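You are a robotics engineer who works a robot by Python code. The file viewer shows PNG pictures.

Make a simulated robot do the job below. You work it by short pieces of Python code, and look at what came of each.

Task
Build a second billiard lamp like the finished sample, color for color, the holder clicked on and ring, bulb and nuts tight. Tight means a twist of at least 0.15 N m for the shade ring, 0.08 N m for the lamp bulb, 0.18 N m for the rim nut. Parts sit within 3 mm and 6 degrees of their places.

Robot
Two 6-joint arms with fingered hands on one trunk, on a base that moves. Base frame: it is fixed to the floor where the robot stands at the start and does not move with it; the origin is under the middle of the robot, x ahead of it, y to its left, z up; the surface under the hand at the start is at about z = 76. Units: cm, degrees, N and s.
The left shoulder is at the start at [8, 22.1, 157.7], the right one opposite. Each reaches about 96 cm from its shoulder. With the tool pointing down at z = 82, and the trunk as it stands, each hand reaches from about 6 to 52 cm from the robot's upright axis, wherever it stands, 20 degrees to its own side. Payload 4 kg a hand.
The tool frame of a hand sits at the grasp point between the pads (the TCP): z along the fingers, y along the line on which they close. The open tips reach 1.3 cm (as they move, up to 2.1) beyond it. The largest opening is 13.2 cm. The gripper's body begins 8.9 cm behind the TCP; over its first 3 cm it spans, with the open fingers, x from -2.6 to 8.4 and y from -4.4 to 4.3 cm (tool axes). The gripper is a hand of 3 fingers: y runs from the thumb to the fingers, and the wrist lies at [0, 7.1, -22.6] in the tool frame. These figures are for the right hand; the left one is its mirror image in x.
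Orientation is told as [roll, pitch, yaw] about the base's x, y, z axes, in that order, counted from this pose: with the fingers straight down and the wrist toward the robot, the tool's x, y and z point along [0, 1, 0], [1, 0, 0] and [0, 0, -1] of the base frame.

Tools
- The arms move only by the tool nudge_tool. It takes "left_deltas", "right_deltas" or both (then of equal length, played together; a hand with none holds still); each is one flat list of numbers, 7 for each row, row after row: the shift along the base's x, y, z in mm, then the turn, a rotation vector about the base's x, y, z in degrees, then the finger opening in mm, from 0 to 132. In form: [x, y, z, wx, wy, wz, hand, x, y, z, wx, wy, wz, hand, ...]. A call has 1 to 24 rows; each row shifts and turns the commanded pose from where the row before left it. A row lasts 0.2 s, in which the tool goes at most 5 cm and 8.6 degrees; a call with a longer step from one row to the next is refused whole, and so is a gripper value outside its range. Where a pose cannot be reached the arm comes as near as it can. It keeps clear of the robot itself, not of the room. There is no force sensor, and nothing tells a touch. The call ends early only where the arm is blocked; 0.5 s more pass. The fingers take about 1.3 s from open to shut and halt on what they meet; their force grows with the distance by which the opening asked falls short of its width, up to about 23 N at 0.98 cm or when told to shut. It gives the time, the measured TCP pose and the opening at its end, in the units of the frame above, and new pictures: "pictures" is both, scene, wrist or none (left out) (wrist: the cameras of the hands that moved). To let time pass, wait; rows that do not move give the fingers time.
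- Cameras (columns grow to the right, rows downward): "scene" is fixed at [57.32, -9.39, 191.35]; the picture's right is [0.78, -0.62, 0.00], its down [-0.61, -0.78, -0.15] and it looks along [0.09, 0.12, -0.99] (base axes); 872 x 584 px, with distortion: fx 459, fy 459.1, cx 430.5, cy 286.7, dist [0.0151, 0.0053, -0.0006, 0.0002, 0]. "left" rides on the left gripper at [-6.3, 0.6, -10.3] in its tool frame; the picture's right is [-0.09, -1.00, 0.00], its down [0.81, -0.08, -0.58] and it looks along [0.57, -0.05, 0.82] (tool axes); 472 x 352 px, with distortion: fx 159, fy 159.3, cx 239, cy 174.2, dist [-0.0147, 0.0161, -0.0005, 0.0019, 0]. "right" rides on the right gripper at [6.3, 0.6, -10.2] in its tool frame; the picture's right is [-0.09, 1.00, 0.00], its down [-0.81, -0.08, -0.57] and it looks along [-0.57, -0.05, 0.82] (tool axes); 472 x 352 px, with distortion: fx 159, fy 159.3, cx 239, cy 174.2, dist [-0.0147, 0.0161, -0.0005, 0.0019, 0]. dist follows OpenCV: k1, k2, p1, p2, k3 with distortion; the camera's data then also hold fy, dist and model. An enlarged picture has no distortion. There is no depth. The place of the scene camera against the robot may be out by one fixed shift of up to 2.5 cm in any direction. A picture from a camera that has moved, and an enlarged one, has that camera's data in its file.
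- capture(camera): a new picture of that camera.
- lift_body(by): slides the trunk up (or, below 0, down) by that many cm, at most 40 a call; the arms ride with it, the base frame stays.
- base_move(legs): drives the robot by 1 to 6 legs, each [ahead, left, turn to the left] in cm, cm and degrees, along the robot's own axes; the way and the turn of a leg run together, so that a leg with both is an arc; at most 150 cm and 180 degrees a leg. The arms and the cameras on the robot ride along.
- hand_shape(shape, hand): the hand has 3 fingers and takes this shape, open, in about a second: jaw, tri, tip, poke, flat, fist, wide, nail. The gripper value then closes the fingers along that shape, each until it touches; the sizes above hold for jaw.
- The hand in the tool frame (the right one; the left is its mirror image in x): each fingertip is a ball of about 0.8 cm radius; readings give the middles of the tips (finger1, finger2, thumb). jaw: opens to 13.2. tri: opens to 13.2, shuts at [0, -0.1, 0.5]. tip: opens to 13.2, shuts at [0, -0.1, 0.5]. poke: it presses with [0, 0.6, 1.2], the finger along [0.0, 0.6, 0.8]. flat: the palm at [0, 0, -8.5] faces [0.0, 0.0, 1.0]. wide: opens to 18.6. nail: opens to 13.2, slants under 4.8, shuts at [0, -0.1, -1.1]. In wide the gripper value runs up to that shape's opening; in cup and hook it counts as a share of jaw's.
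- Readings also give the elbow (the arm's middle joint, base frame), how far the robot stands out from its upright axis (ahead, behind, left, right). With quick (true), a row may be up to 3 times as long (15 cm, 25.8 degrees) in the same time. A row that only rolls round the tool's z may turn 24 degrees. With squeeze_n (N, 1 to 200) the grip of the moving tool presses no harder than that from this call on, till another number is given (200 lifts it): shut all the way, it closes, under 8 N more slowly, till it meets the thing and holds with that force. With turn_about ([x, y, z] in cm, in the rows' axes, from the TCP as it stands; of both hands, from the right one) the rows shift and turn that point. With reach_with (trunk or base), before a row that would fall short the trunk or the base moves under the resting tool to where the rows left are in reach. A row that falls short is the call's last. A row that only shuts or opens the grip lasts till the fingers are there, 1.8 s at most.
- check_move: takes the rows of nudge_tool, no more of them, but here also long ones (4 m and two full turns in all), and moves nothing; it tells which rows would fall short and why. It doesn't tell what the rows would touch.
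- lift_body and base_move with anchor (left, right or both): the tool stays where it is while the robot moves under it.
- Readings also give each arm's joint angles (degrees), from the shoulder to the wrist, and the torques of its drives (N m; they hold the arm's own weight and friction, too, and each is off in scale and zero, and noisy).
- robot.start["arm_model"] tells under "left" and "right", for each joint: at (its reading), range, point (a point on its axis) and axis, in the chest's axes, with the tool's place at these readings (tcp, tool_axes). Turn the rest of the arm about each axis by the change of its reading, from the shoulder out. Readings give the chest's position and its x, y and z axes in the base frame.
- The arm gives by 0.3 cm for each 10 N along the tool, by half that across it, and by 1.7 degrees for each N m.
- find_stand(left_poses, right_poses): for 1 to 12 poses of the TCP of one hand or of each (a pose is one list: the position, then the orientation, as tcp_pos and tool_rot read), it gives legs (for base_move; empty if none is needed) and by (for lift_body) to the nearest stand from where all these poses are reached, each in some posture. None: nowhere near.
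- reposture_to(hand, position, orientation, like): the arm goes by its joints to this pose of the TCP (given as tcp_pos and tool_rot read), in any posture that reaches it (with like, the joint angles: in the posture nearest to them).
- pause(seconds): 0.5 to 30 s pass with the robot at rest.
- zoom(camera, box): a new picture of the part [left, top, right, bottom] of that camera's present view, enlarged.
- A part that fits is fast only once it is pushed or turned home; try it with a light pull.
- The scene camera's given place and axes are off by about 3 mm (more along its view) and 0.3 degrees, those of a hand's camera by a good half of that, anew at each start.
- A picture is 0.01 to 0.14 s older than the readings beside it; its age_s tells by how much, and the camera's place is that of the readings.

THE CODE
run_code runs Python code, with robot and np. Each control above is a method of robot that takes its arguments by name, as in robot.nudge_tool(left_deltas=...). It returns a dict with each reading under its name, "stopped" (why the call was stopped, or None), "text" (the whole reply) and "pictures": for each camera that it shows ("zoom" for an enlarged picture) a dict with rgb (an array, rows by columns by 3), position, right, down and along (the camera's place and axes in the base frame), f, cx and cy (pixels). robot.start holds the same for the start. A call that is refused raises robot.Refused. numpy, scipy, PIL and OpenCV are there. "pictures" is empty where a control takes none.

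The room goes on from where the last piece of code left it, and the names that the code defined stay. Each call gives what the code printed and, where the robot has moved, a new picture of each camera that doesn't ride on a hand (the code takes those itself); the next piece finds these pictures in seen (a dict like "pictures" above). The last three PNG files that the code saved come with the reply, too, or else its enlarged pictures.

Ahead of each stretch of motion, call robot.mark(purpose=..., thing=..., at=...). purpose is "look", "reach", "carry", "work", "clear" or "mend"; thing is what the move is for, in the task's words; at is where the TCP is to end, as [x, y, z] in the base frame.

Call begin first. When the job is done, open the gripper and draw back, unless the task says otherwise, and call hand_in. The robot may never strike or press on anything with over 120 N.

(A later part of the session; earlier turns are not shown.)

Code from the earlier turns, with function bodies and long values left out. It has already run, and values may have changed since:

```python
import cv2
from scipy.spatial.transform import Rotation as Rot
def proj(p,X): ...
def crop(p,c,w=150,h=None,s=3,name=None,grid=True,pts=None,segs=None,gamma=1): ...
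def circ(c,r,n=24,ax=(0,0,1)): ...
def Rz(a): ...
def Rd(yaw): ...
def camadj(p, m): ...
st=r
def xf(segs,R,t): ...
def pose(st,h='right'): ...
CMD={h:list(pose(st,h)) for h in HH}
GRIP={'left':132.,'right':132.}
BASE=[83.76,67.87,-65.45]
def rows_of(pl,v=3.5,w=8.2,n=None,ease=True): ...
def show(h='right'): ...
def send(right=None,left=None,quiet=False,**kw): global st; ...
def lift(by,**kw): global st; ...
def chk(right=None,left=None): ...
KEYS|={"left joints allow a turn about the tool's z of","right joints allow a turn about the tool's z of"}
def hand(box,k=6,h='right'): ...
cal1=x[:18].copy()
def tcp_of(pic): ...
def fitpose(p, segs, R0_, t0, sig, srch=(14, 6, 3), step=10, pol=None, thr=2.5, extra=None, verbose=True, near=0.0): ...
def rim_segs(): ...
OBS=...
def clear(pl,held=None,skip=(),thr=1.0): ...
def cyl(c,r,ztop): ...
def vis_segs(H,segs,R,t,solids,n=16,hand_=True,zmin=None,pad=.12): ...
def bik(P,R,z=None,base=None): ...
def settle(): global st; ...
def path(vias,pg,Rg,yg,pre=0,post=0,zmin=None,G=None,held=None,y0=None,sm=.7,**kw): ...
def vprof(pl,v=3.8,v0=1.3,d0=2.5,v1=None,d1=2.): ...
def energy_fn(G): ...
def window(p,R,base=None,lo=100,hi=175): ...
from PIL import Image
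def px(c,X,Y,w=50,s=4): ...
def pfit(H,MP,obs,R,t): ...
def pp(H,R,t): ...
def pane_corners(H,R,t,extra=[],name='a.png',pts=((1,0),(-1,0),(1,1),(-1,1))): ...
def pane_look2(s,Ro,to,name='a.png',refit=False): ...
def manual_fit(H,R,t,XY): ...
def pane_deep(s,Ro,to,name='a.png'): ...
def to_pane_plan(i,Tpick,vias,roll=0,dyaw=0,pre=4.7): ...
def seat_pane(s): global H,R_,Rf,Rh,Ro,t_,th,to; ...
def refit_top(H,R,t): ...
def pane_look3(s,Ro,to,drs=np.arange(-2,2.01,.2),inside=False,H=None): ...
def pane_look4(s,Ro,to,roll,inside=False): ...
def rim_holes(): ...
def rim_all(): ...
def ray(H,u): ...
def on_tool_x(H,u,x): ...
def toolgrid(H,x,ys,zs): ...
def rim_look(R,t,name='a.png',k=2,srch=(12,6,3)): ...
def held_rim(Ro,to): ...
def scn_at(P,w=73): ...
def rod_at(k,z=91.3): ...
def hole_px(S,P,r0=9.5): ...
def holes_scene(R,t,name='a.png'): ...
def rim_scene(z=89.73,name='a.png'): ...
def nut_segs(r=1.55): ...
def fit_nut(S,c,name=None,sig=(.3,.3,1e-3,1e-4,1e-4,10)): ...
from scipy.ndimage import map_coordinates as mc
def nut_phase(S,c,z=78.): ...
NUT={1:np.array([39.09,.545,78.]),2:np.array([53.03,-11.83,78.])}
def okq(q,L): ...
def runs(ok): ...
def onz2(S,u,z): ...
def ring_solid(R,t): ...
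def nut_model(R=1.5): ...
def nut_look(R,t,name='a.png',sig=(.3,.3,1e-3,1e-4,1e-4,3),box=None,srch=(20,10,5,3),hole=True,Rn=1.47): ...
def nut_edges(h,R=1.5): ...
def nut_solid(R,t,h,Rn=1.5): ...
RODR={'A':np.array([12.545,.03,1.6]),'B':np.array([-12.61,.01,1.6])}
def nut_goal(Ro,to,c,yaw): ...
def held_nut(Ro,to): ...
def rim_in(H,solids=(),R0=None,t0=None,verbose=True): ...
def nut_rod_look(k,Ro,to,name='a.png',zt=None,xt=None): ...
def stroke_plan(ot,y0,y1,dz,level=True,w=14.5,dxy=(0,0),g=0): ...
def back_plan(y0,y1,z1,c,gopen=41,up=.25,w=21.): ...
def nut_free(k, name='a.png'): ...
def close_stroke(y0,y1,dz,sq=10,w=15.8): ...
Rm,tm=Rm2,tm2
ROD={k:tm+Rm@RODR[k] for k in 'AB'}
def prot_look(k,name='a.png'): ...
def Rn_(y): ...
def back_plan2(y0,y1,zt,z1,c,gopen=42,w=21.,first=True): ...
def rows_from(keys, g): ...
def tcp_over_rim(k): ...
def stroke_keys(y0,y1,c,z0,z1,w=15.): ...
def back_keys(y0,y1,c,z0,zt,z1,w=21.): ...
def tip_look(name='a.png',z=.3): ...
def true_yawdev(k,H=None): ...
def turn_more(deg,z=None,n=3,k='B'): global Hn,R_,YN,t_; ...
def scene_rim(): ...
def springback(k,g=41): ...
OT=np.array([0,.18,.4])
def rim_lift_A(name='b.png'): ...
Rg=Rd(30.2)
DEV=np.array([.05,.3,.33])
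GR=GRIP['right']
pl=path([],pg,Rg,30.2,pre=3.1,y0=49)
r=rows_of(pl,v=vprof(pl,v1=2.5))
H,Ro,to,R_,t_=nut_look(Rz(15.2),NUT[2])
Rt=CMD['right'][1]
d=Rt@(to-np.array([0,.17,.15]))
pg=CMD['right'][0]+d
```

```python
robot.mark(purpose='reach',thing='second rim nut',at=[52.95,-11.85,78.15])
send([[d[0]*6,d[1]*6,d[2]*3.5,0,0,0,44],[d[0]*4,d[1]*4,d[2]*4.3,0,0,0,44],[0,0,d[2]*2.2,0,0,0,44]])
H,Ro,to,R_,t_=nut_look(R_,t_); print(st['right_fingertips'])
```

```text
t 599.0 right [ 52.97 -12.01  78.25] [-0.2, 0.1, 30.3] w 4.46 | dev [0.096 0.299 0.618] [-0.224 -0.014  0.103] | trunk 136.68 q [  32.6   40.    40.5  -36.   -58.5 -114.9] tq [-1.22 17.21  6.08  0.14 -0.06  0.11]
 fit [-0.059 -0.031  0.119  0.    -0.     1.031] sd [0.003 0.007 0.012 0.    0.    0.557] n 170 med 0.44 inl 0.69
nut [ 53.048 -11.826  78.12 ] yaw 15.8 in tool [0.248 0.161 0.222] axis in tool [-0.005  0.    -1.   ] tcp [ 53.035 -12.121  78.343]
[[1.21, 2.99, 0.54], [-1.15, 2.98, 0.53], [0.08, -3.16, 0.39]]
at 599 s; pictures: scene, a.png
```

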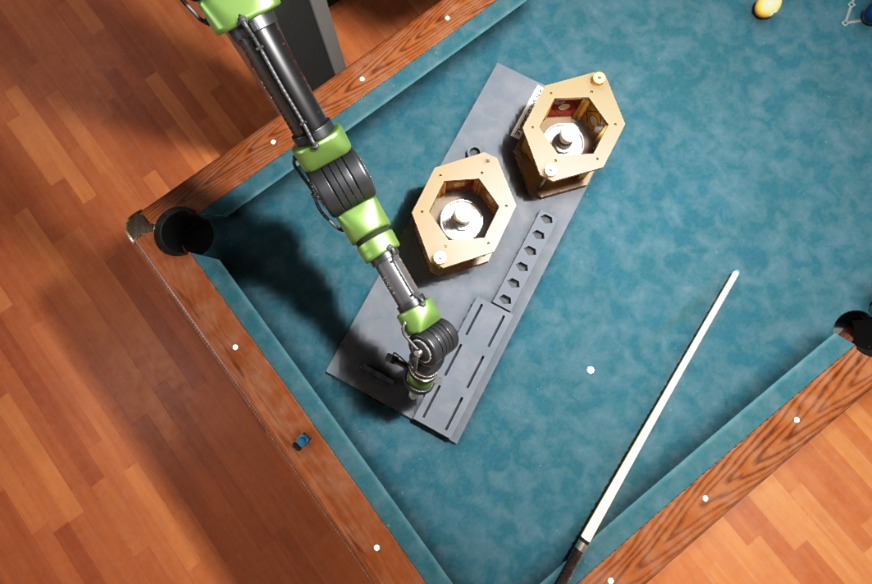

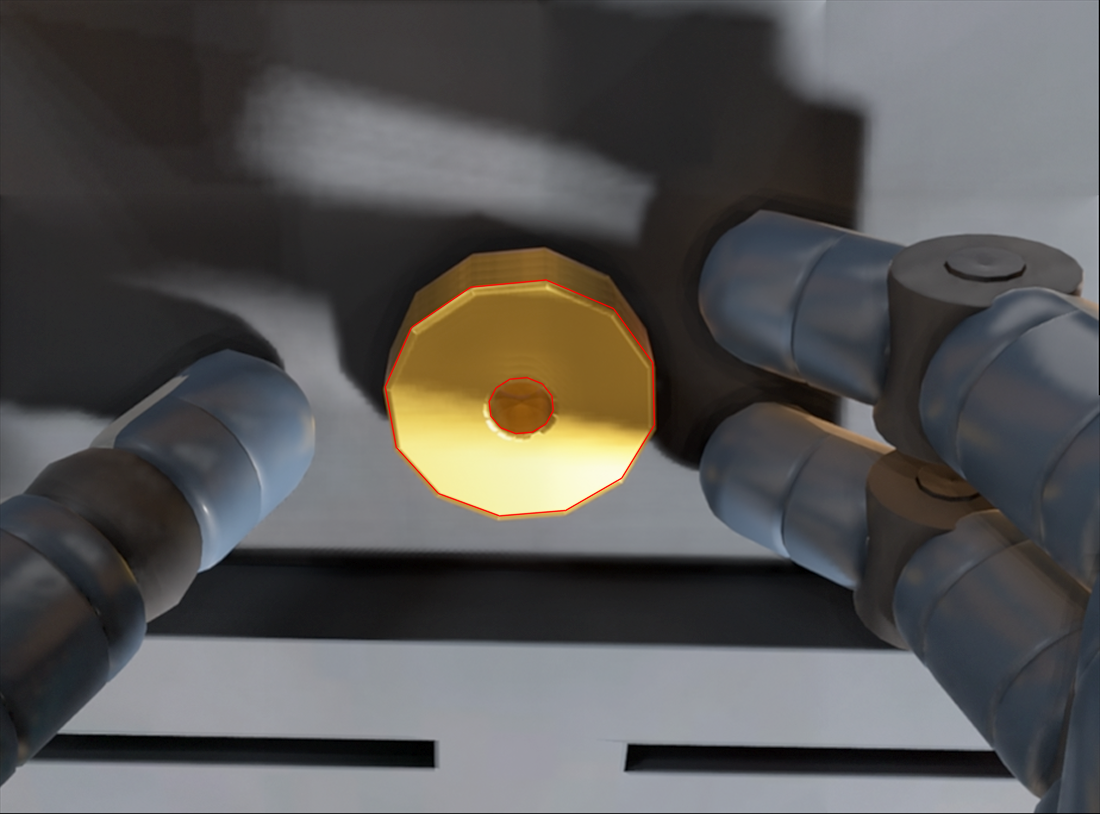

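```python
dd=Rt@np.array([.12,0,-.08])*10
send([[*dd,0,0,0,44],[0,0,0,0,0,0,0]],squeeze_n=10)
H,Ro,to,R_,t_=nut_look(R_,t_,sig=(.3,.3,.3,1e-4,1e-4,5)); print(st['right_fingertips'])
```

```text
t 600.0 right [ 52.88 -11.98  78.36] [-0.4, 0.2, 30.3] w 2.84 | dev [0.066 0.225 0.648] [-0.448 -0.029  0.103] | trunk 136.67 q [  32.6   39.8   40.9  -36.2  -58.5 -114.8] tq [-2.24 16.62  5.42  0.43 -0.11  0.15]
 fit [-0.026  0.106  0.021  0.    -0.     0.191] sd [0.003 0.007 0.013 0.    0.    0.568] n 170 med 0.54 inl 0.77
nut [ 52.994 -11.731  78.141] yaw 16.0 in tool [0.247 0.258 0.244] axis in tool [-0.006 -0.005 -1.   ] tcp [ 52.896 -12.073  78.388]
[[1.18, 2.19, 0.54], [-1.25, 2.22, 0.49], [0.0, -2.39, 0.39]]
at 600 s; pictures: scene, a.png
```

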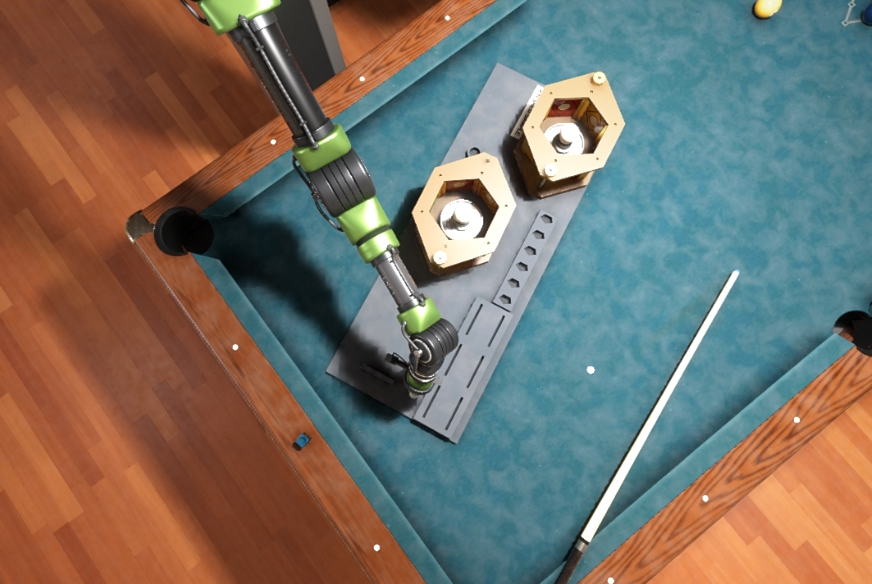

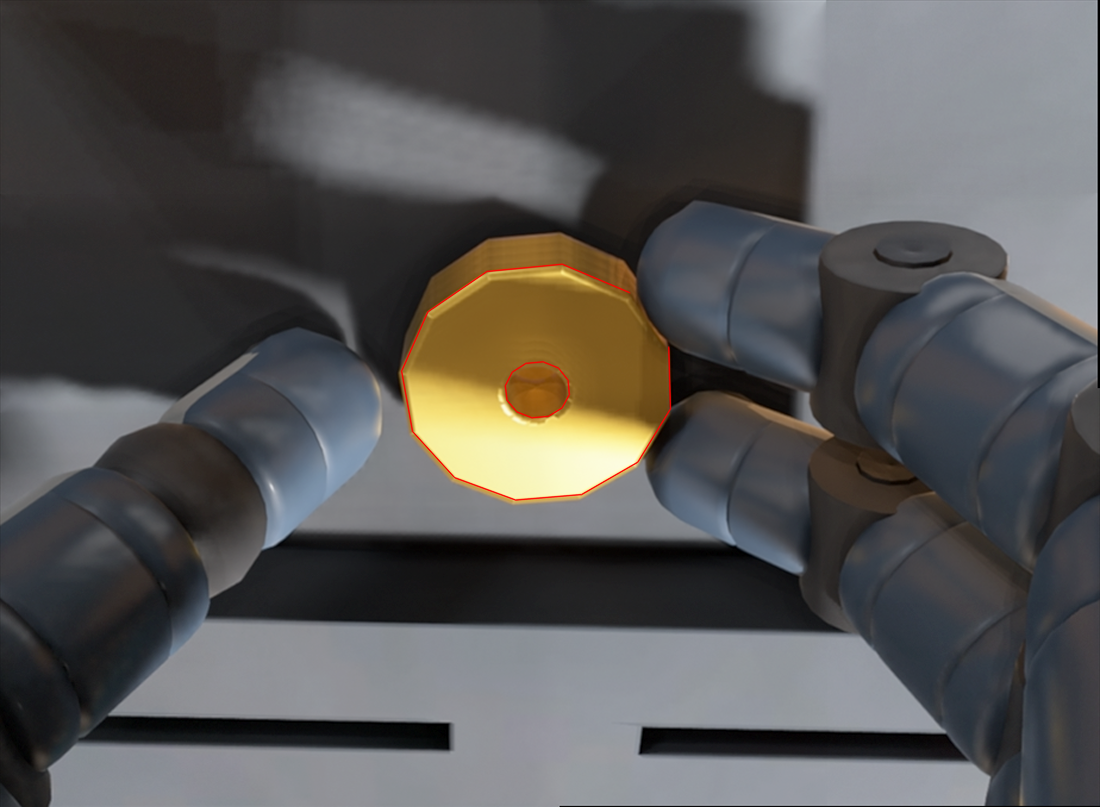

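```python
settle(); print(st['right_width'],st['right_fingertips'],st['right_tcp_pos'],CMD['right'][0])
H,Ro,to,R_,t_=nut_look(R_,t_,sig=(.3,.3,.3,1e-4,1e-4,5))
```

```text
1.95 [[1.23, 1.86, 0.57], [-1.21, 1.83, 0.59], [0.04, -2.08, 0.48]] [52.85, -12.0, 78.41] [ 52.814 -12.205  77.712]
 fit [-0.291  0.547  1.031 -0.     0.     0.531] sd [0.004 0.013 0.024 0.    0.    0.836] n 70 med 0.36 inl 0.73
nut [ 52.564 -11.285  79.171] yaw 16.6 in tool [ 0.858  0.199 -0.706] axis in tool [-0.005 -0.007 -1.   ] tcp [ 52.824 -12.132  78.471]
at 600 s; pictures: scene, a.png
```

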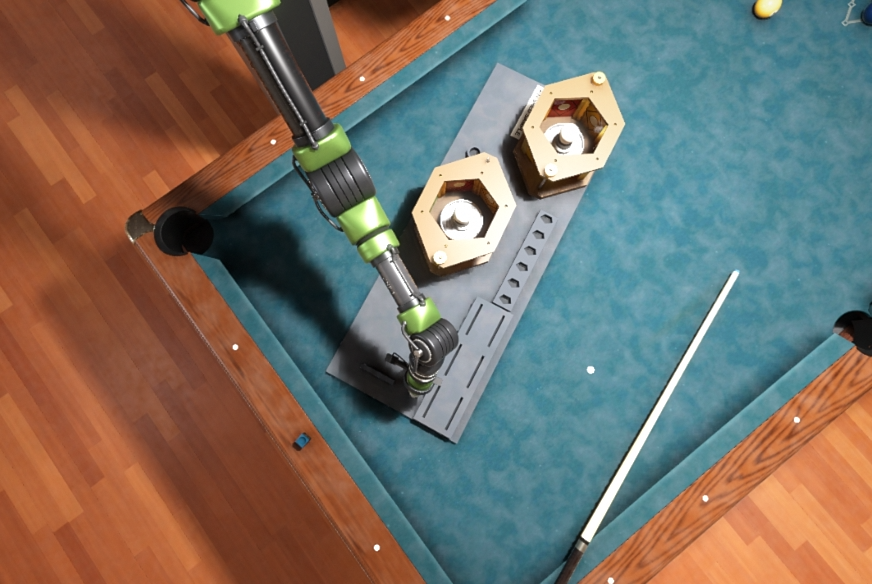

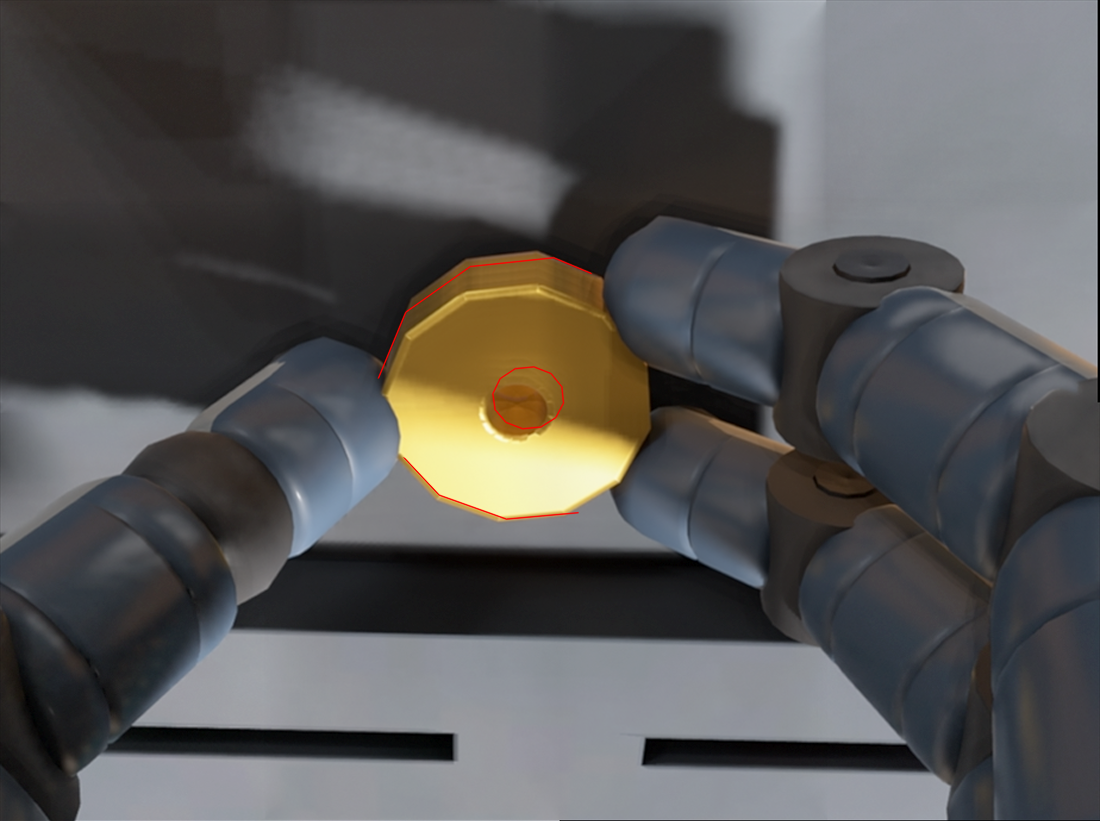

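```python
H,Ro,to,R_,t_=nut_look(Rz(16),np.array([52.97,-11.9,78.03]),sig=(.3,.3,.03,1e-4,1e-4,5),srch=(10,5,3),name='b.png')
del OBS['nut2']
robot.mark(purpose='carry',thing='second rim nut',at=[94.4,16.4,93.3])
send([[0,0,5,0,0,0,0],[0,0,8,0,0,0,0],[0,0,8,0,0,0,0]])
print(st['right_fingertips'])
p_,Rt=tcp_of(camadj(hand([185,120,300,215],k=2),-cal1[12:18]))
H,Ro,to,R_,t_=nut_look(Rt@Ro,p_+Rt@to,sig=(.3,.3,.1,3,3,5),srch=(14,8,5,3),box=[185,120,300,215])
```

```text
fit [-0.216 -0.004  0.115  0.    -0.     1.539] sd [0.003 0.008 0.014 0.    0.    0.574] n 115 med 0.27 inl 0.92
nut [ 52.764 -11.963  78.145] yaw 17.5 in tool [0.177 0.035 0.325] axis in tool [-0.005 -0.007 -1.   ] tcp [ 52.824 -12.132  78.471]
t 601.6 right [ 52.91 -11.97  80.25] [-0.1, 0.1, 30.3] w 2.16 | dev [0.096 0.235 0.438] [-0.138  0.036  0.103] | trunk 136.65 q [  32.6   38.3   46.9  -34.5  -62.4 -118. ] tq [-1.74 21.52  7.92 -0.03  0.07  0.  ]
[[1.17, 1.75, 0.54], [-1.16, 1.68, 0.52], [0.02, -1.9, 0.37]]
 fit [ 0.066  0.053  0.256 -1.213  0.809  0.855] sd [0.003 0.013 0.024 0.421 0.39  0.574] n 142 med 0.23 inl 0.85
nut [ 52.93  -11.682  80.355] yaw 18.4 in tool [0.212 0.11  0.067] axis in tool [ 0.013  0.012 -1.   ] tcp [ 52.943 -11.921  80.422]
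at 602 s; pictures: scene, b.png, a.png
```

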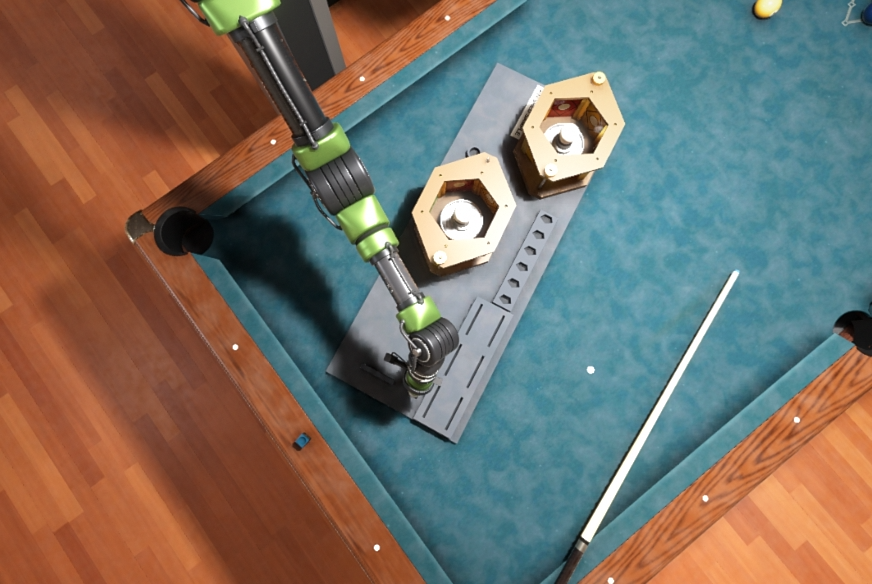

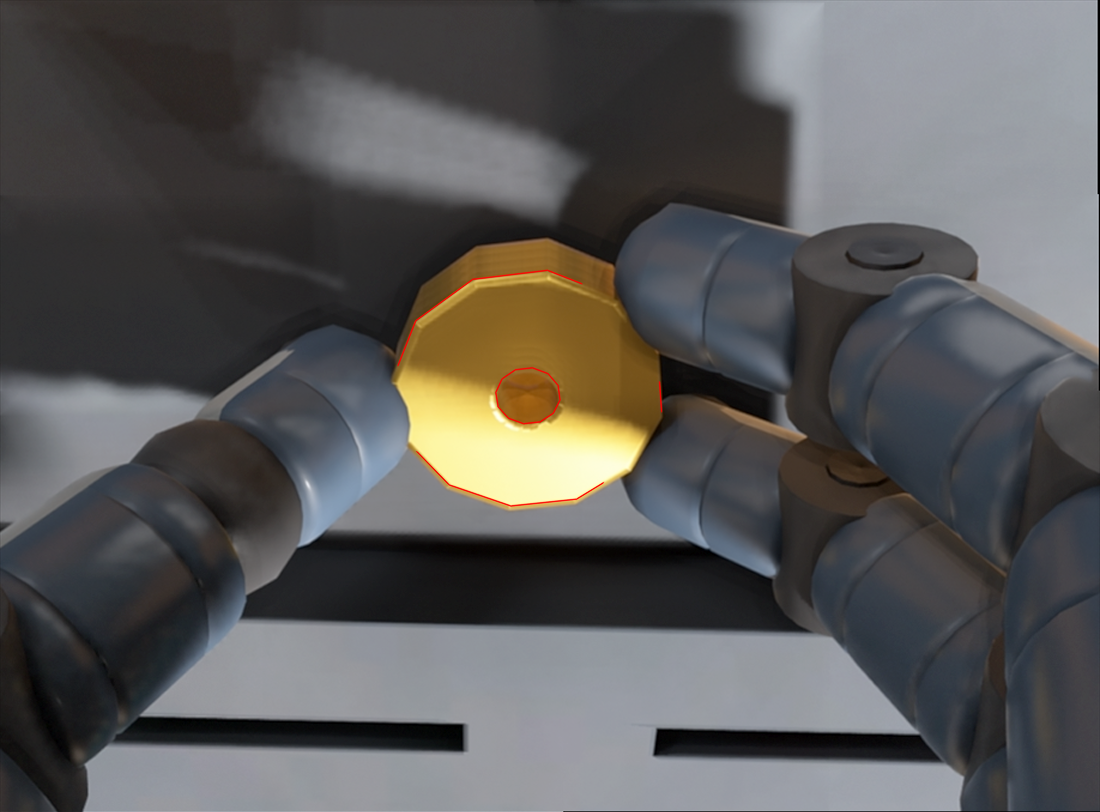

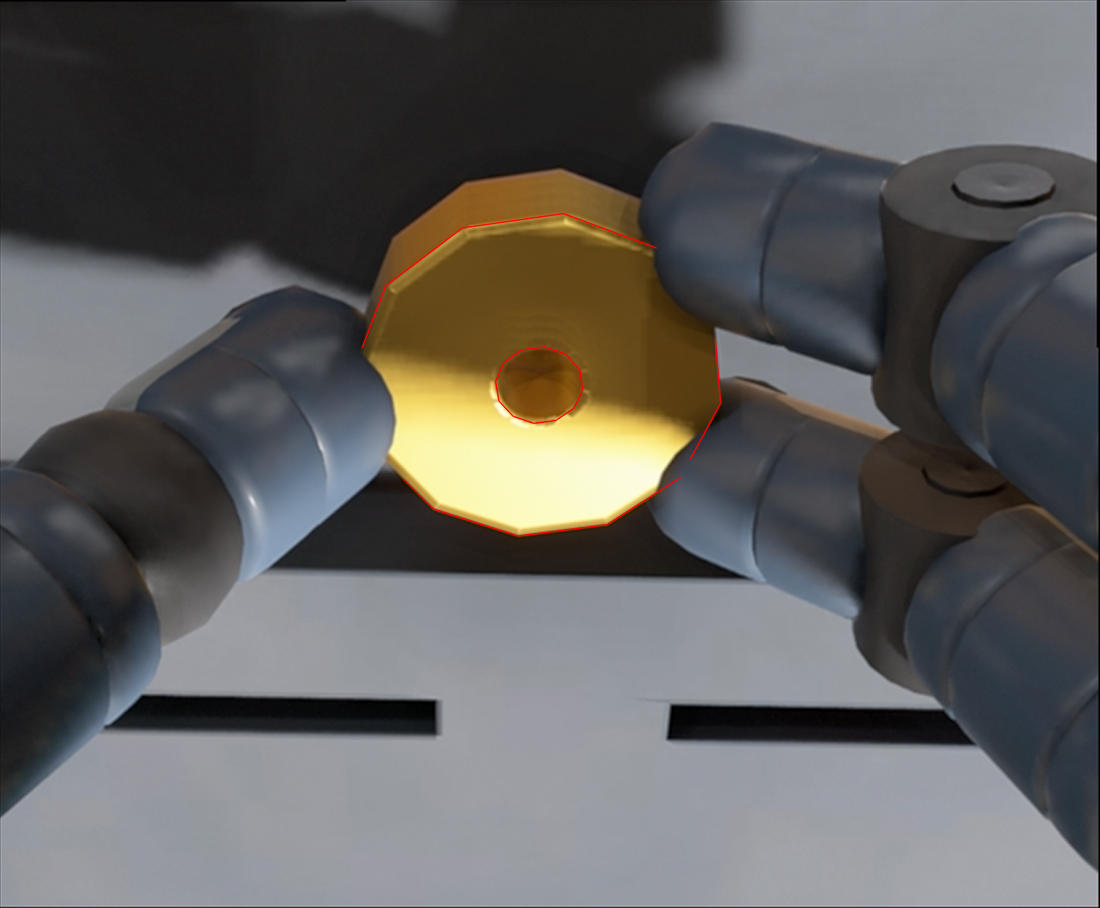

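```python
b=(BASE[0]-3*np.cos(np.radians(BASE[2])),BASE[1]-3*np.sin(np.radians(BASE[2])),BASE[2])
ys=np.array([125,120,116,112,105,100,90,-200,-210,-220,-225,-230,-235.])
for z in(91.3,93,95):
    Rs=np.array([Rd(y) for y in ys]); P=np.array([np.r_[ROD['A'][:2]-[0,.32]-(R@OT)[:2],z] for R in Rs])
    q,L=bik(P,Rs,158.7,b); print(z,np.round(q[:,5]),np.round(q[:,4]),L.max())
print(robot.start['arm_model']['right'])
```

```text
91.3 [-177. -168. -162. -155. -145. -138. -125.  130.  144.  159.  167.  175. -177.] [-44. -44. -45. -46. -48. -51. -56. -54. -49. -45. -44. -44. -44.] 61.175300567116295
93 [-177. -169. -162. -156. -146. -140. -127.  132.  145.  160.  167.  175. -177.] [-47. -47. -48. -49. -51. -53. -58. -56. -52. -48. -47. -47. -47.] 59.944742067778634
95 [-177. -169. -163. -158. -148. -141. -129.  134.  147.  161.  168.  175. -177.] [-50. -51. -51. -52. -54. -57. -61. -59. -55. -52. -51. -50. -50.] 58.52712783208387
{'at': [7.77, 41.86, 0.0, 34.66, -5.53, -116.02, -8.41], 'range': [[-107.0, 107.0], [-66.0, 124.0], [0.0, 0.0], [2.0, 147.0], [-164.0, 164.0], [-115.0, 115.0], [-172.0, 172.0]], 'point': [[7.38, -22.05, 10.41], [7.42, -22.05, 0.05], [14.89, -23.07, -8.3], [35.1, -25.82, -25.25], [44.8, -27.14, -31.45], [67.22, -30.2, -36.79], [62.76, -30.2, -42.18]], 'axis': [[0.0037, -0.0002, -1.0], [-0.1352, -0.9908, -0.0003], [0.0, 0.0, 0.0], [-0.1352, -0.9908, -0.0003], [0.9644, -0.1315, -0.2295], [-0.1127, -0.9892, 0.0935], [-0.6381, -0.0001, -0.7699]], 'slides': [False, False, False, False, False, False, False], 'tcp': [60.29, -30.21, -59.39], 'tool_axes': [[0.0001, 1.0, -0.0002], [1.0, -0.0001, 0.006], [0.006, -0.0002, -1.0]]}
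at 602 s; pictures: none, as the robot has not moved
```

```python
Ro2=Ro.copy(); o=np.array([6.3,.6,-10.2]); to2=o+(to-o)*(o[0]/(o[0]-to[0])); print(to2)
lift(22)
p0,R0=pose(st); b0=list(st['robot x, y, heading'])
st=robot.base_move(legs=[[-3,0,0]]); print(st['stopped'],st['robot x, y, heading'],[l for l in st['text'].split('\n') if l.split(':')[0] not in KEYS])
p1,R1=pose(st); b1=st['robot x, y, heading']
CMD['right'][0]=CMD['right'][0]+p1-p0; CMD['right'][1]=Rz(b1[2]-b0[2])@CMD['right'][1]
CMD['left']=list(pose(st,'left'))
BASE=[b1[0],b1[1],b1[2]+.15]; show(); print(BASE)
```

```text
[0.    0.093 0.426]
t 604.9 right [ 52.9  -12.1  102.06] [-0.1, 0.0, 30.3] w 2.15 | dev [0.086 0.105 0.248] [-0.088 -0.05   0.103] | trunk 158.5 q [  32.6   38.2   47.4  -34.4  -62.7 -118.3] tq [-1.11 20.73  8.49 -0.01  0.08  0.04]
None [82.46, 70.72, -65.7] []
t 606.6 right [ 51.56  -9.18 102.19] [-0.1, 0.0, 30.3] w 2.15 | dev [0.086 0.105 0.248] [-0.088 -0.05   0.203] | trunk 158.44 q [  32.6   38.3   47.1  -34.4  -62.7 -118.2] tq [-1.76 21.45  7.66 -0.22  0.21  0.11]
[82.46, 70.72, -65.55]
at 607 s; pictures: scene
```

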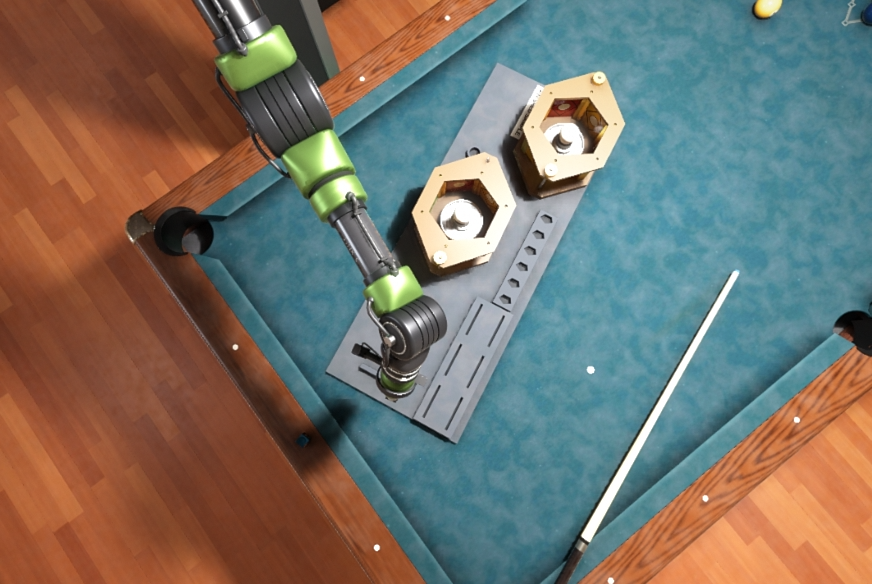

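```python
PIT=-1.; Rg=Rn_(116.); pg=ROD['A']+[0,0,1.3+1.3]-Rg@to2-np.array([.05,.25,.25]); print(pg)
Ro2=Rz(0)@Ro2
held=held_nut(Ro2,to2)
pl=path([],pg,Rg,116.,post=1.5,y0=30.2,held=held)
r=rows_of(pl,v=vprof(pl,v0=3.8,v1=1.3)); print(np.round(r,1)); chk(r); clear(pl,held=held)
```

```text
[94.365 16.087 94.124]
right out of reach 0 tilt 0 qmin [ -14.    4.   46.  -35.  -64. -164.] qmax [  32.   39.   90.  -10.  -54. -118.] jump 0.7
clear {}
right out of reach 0 tilt 0 qmin [ -14.    4.   46.  -35.  -64. -164.] qmax [  32.   39.   90.  -10.  -51. -118.] jump 0.6
clear {'rodA': (1.36, 0.99, 'held')}
[[17.7 10.5 -2.6  0.  -0.   3.5  0. ]
 [32.1 19.  -4.7  0.1 -0.   6.4  0. ]
 [32.1 19.  -4.7  0.1 -0.   6.4  0. ]
 [32.1 19.  -4.7  0.1 -0.   6.4  0. ]
 [32.1 19.  -4.7  0.1 -0.   6.4  0. ]
 [32.1 19.  -4.7  0.1 -0.   6.4  0. ]
 [32.1 19.  -4.7  0.1 -0.   6.4  0. ]
 [32.1 19.  -4.7  0.1 -0.   6.4  0. ]
 [32.1 19.  -4.7  0.1 -0.   6.4  0. ]
 [32.1 19.  -4.7  0.1 -0.   6.4  0. ]
 [32.1 19.  -4.7  0.1  0.   6.4  0. ]
 [32.1 19.  -4.7  0.1  0.   6.4  0. ]
 [32.1 19.  -4.7  0.1  0.   6.4  0. ]
 [21.6 12.8 -4.4  0.1  0.   4.3  0. ]
 [ 3.7  2.2 -9.2  0.   0.   0.7  0. ]
 [ 0.2  0.1 -5.1  0.   0.   0.   0. ]]
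every row is in reach
clear {'rodA': (1.36, 0.99, 'held')}
at 607 s; pictures: scene
```

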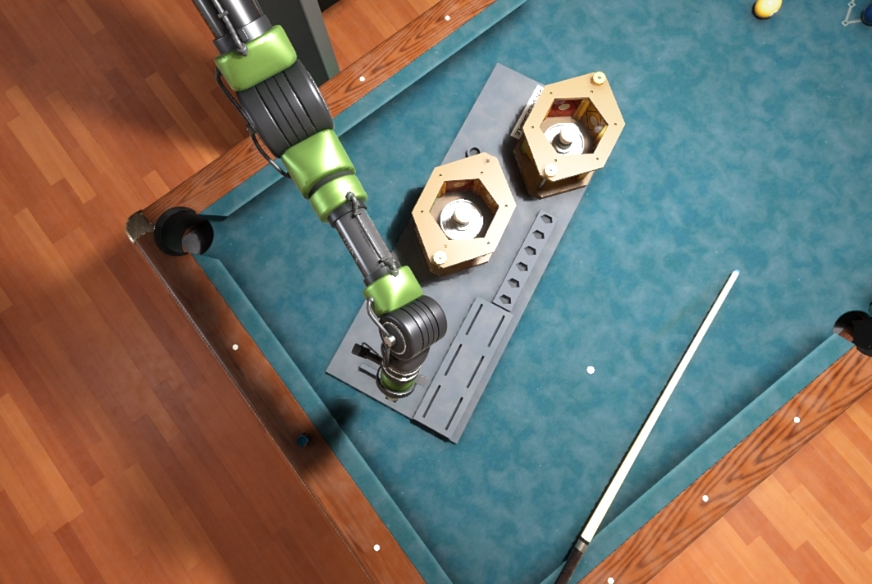

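```python
robot.mark(purpose='carry',thing='second rim nut',at=[94.4,16.3,94.4])
send(r); settle()
H,Ro2,to2,R_,t_,rod,e=nut_rod_look('A',Ro2,to2)
Image.fromarray(hand([0,0,472,352],k=2)['rgb']).save('b.png')
```

```text
t 610.9 right [94.51 16.15 94.43] [-0.4, -1.1, 116.3] w 2.19 | dev [0.145 0.063 0.306] [ 0.266 -0.316  0.295] | trunk 158.5 q [ -14.     4.2   85.2   -9.7  -51.4 -164. ] tq [-0.75 10.34  8.33  0.3   0.45  0.05]
nut in tool [0.    0.066 0.384] yaw in tool 12.5 | rim [83.111 10.845 89.734] [ 0.073 -0.367 -0.348] | nut foot - rod tip [ 0.05  -0.019  1.301] top above rim 4.20
at 611 s; pictures: scene, a.png, b.png
```

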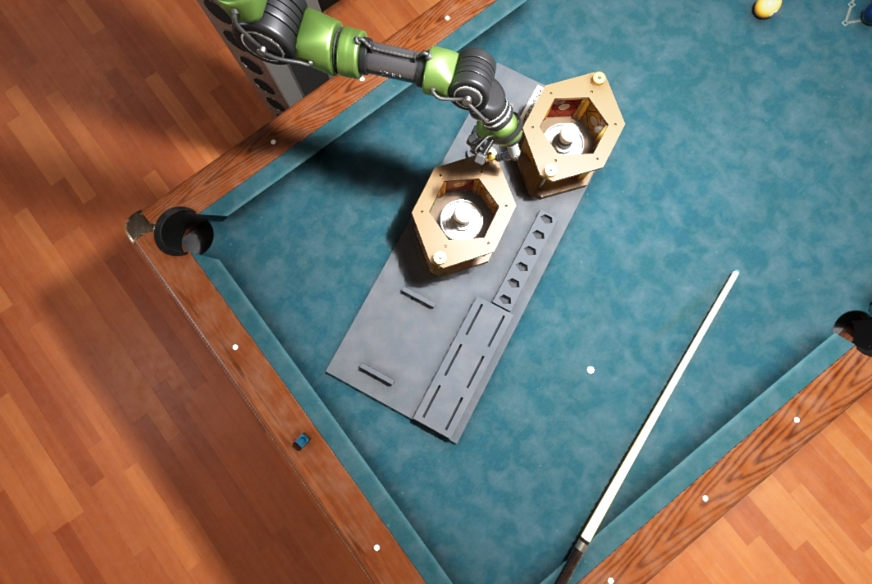

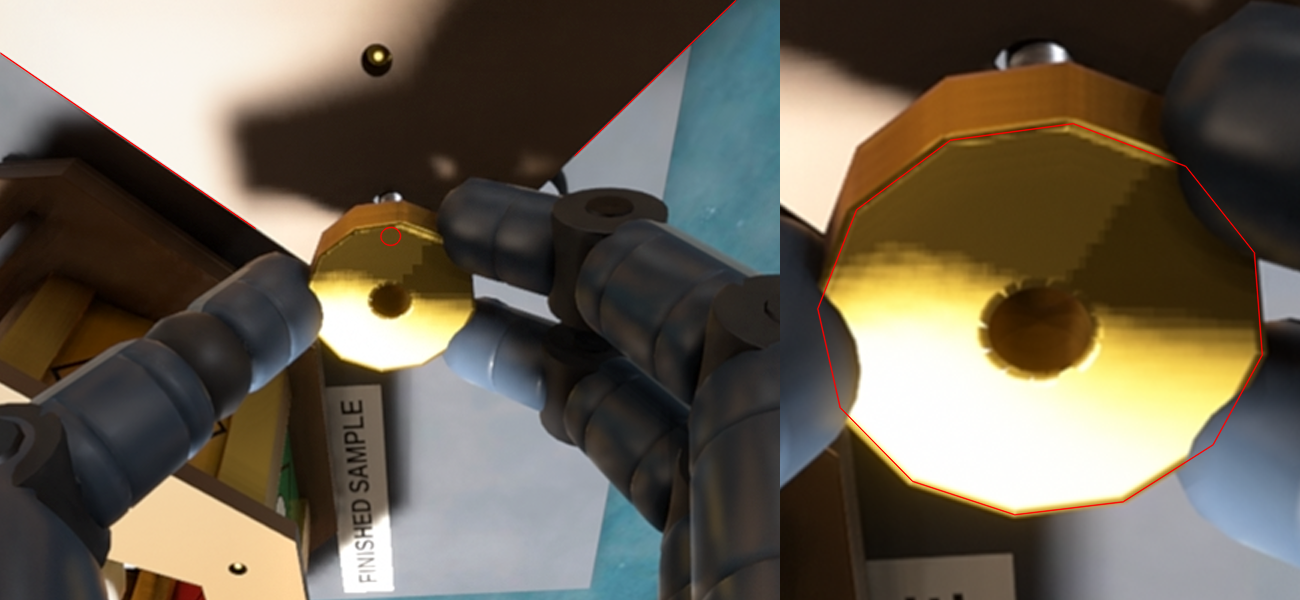

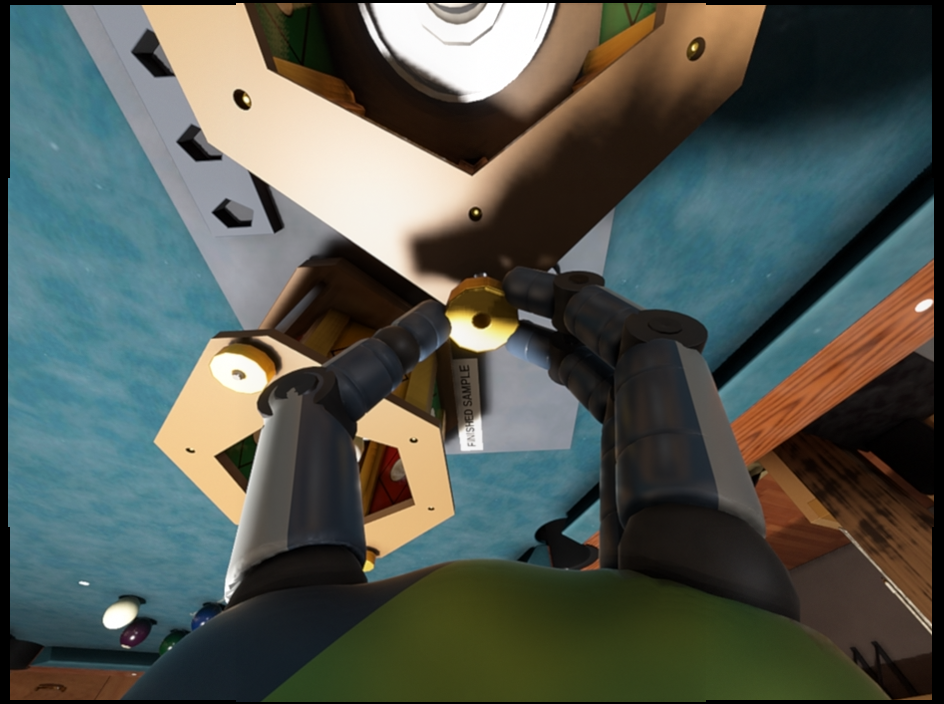

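```python
send([[-e[0]*6,-e[1]*6,-5,0,0,0,0],[-e[0]*4,-e[1]*4,-3.5,0,0,0,0]]); settle()
H,Ro2,to2,R_,t_,rod,e=nut_rod_look('A',Ro2,to2); print(R_[:,2], t_-rod)
```

```text
t 612.3 right [94.56 16.16 93.52] [-0.4, -1.1, 116.3] w 2.19 | dev [0.246 0.055 0.246] [ 0.266 -0.316  0.295] | trunk 158.5 q [ -13.8    4.3   83.6   -9.8  -49.9 -163.8] tq [-1.47 10.55  7.93  0.19  0.48  0.13]
nut in tool [0.    0.063 0.374] yaw in tool 11.0 | rim [82.722 10.932 89.685] [ 0.007  0.037 -0.194] | nut foot - rod tip [ 0.336 -0.218  0.53 ] top above rim 3.43
[-0.014 -0.015  1.   ] [ 0.317 -0.237  1.83 ]
at 613 s; pictures: scene, a.png
```

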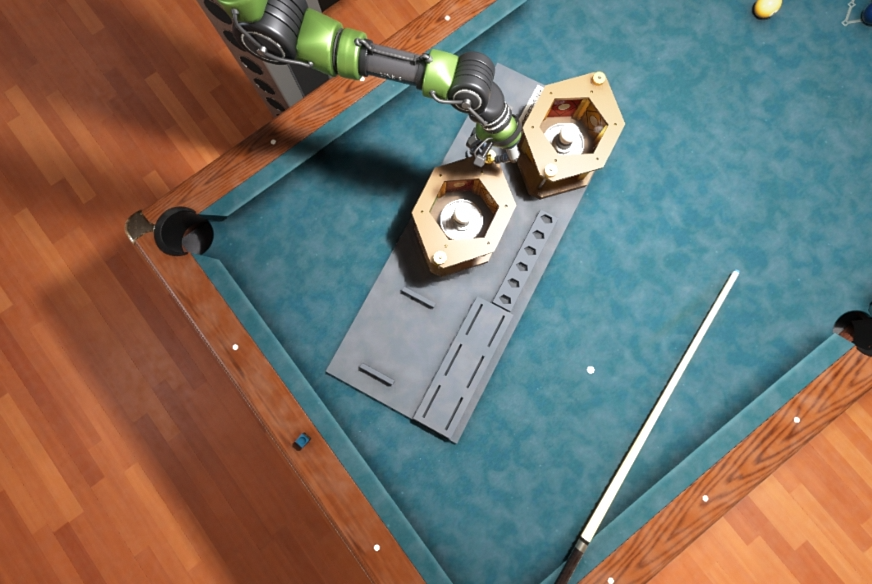

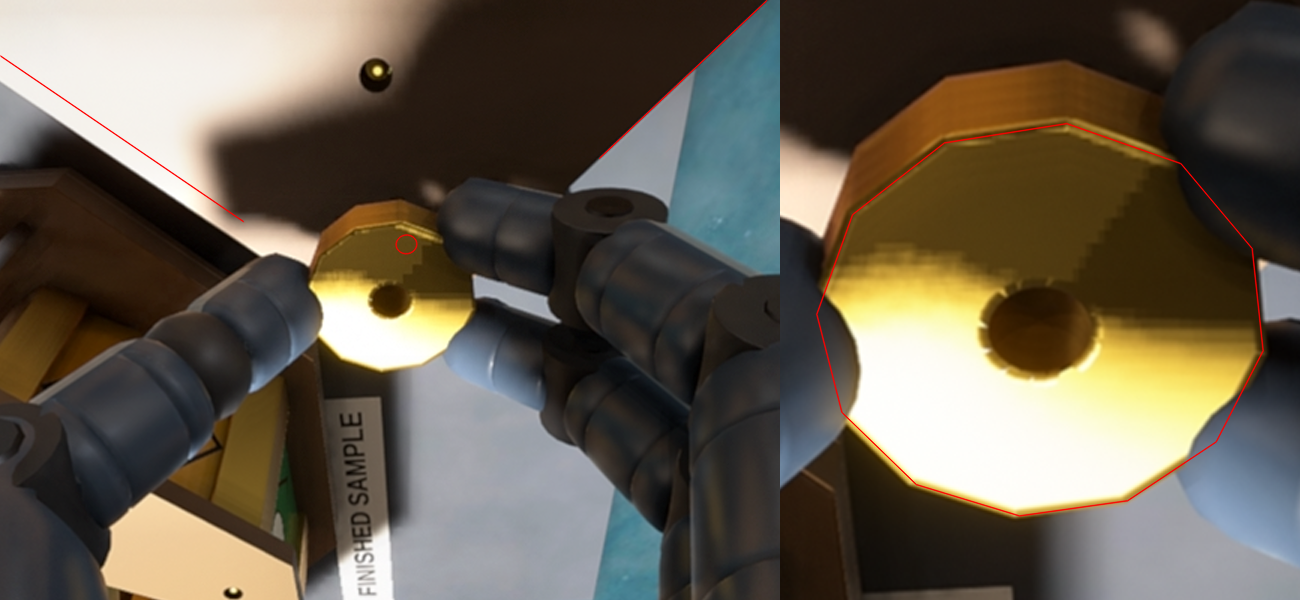

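```python
def rod_err(k,Ro,to,R0=None,t0=None,name='a.png'):
    H=hand([50,0,430,260],k=3); p_,Rt=tcp_of(camadj(H,-cal1[12:18])); R,t=Rt@Ro,p_+Rt@to
    R0=Rm if R0 is None else R0; t0=tm if t0 is None else t0
    sgr=vis_segs(H,rim_segs(),R0,t0,[nut_solid(R,t,.9)],pad=.45,n=24); E=energy_fn(H); best=None
    for dx in np.arange(-.3,.31,.15):
      for dy in np.arange(-.3,.31,.15):
        Rr,tr=fitpose(H,sgr,R0,t0+[dx,dy,0],[.2,.2,.1,1e-4,1e-4,.4],srch=(8,4),step=10,verbose=False)
        P=np.array([tr+Rr@(a+(b-a)*s) for a,b in sgr for s in np.linspace(0,1,6)]); u=proj(H,P)
        if best is None:
            g=H['rgb'].astype(float); G=np.sqrt(np.sqrt(sum(cv2.Sobel(cv2.GaussianBlur(g[:,:,c],(0,0),1.5),cv2.CV_64F,d_,1-d_)**2 for c in range(3) for d_ in(0,1))))
        sc=mc(G,[u[:,1],u[:,0]],order=1).mean()
        if best is None or sc>best[0]: best=(sc,Rr,tr)
    _,Rr,tr=best; Rr,tr=fitpose(H,sgr,Rr,tr,[.2,.2,.15,.3,.3,.4],srch=(4,2.5),step=5,verbose=True)
    rod=tr+Rr@RODR[k]; e=t-R[:,2]*1.3-rod
    print('rim',tr,Rot.from_matrix(Rr@Rm.T).as_rotvec(degrees=True),'| nut foot - rod tip',e,'top-rod',t-rod,'top above rim %.2f'%(e[2]+2.9),'TCP above rim %.2f'%(p_[2]-rod[2]+1.6))
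    hh,ww=H['rgb'].shape[:2]; crop(H,np.array([ww,hh])/2,ww//2,hh//2,s=1,name=name,grid=False,gamma=.8,segs=xf(sgr,Rr,tr)+circ(rod,.2)+xf(nut_model(1.47),R,t))
    return Rr,tr,rod,e,R,t
Rr,tr,rod,e,R_,t_=rod_err('A',Ro2,to2)
```

```text
fit [-0.     0.005 -0.046 -0.149 -0.337 -0.039] sd [0.005 0.009 0.029 0.125 0.202 0.087] n 97 med 0.18 inl 0.98
rim [83.086 10.774 89.703] [ 0.013 -0.368 -0.294] | nut foot - rod tip [-0.027 -0.04   0.431] top-rod [-0.045 -0.059  1.731] top above rim 3.33 TCP above rim 3.70
at 613 s; pictures: a.png
```

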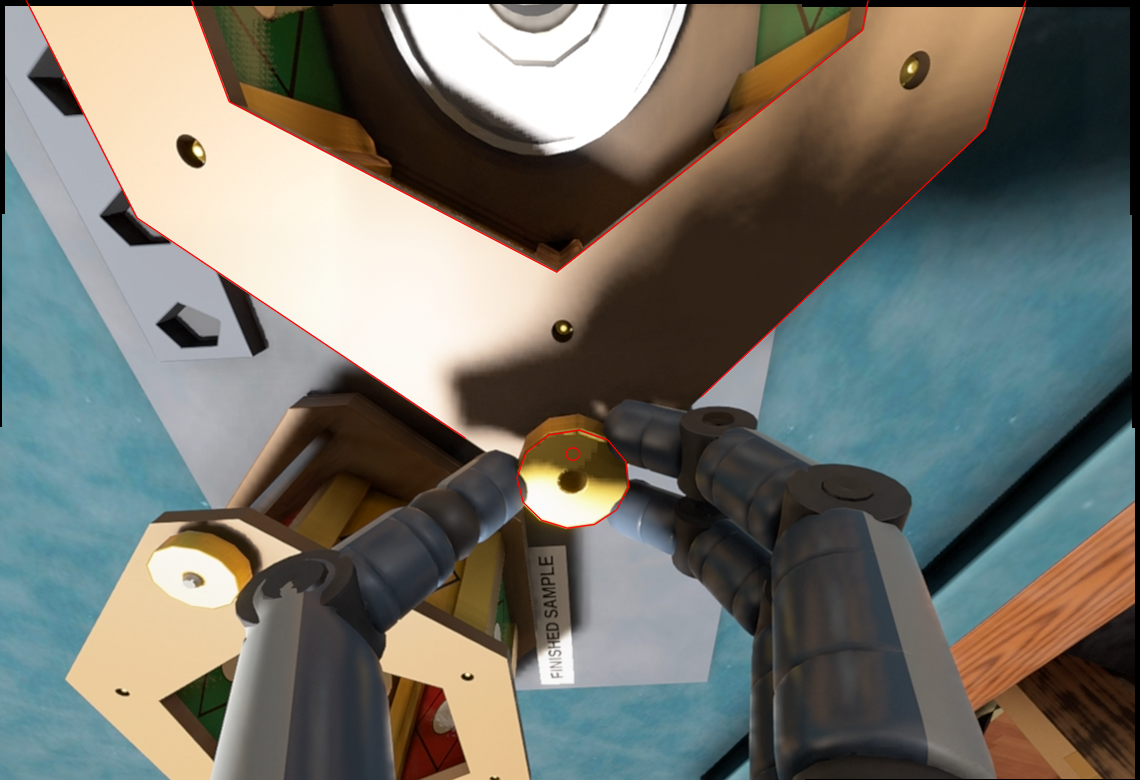

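```python
robot.mark(purpose='carry',thing='second rim nut',at=[94.4,16.3,91.85])
send([[.2,.3,-2.5,0,0,0,0],[.1,.15,-2.5,0,0,0,0],[0,0,-2.5,0,0,0,0],[0,0,-2.5,0,0,0,0]]); settle(); print(st['right_fingertips'])
H,Ro2,to2b,R_,t_,rod,e=nut_rod_look('A',Ro2,to2,name='b.png')
Rr,tr,rod,e,R_,t_=rod_err('A',Ro2,to2b)
```

```text
t 614.1 right [94.5  16.27 92.68] [-0.4, -1.1, 116.3] w 2.2 | dev [0.156 0.12  0.406] [ 0.266 -0.316  0.295] | trunk 158.5 q [ -13.9    4.4   82.   -10.1  -48.4 -163.3] tq [-0.45 11.23  7.81  0.11  0.48 -0.05]
[[1.27, 1.71, 0.37], [-1.16, 1.68, 0.52], [0.01, -1.99, 0.36]]
nut in tool [0.    0.046 0.371] yaw in tool 11.6 | rim [83.182 10.812 89.841] [-0.087 -0.169 -0.304] | nut foot - rod tip [ 0.001  0.062 -0.464] top above rim 2.44
 fit [ 0.003  0.008 -0.045 -0.146 -0.288 -0.008] sd [0.005 0.009 0.03  0.118 0.205 0.086] n 91 med 0.21 inl 0.99
rim [83.184 10.811 89.814] [-0.007 -0.323 -0.286] | nut foot - rod tip [ 0.005  0.062 -0.475] top-rod [-0.014  0.042  0.825] top above rim 2.42 TCP above rim 2.79
at 615 s; pictures: scene, b.png, a.png
```

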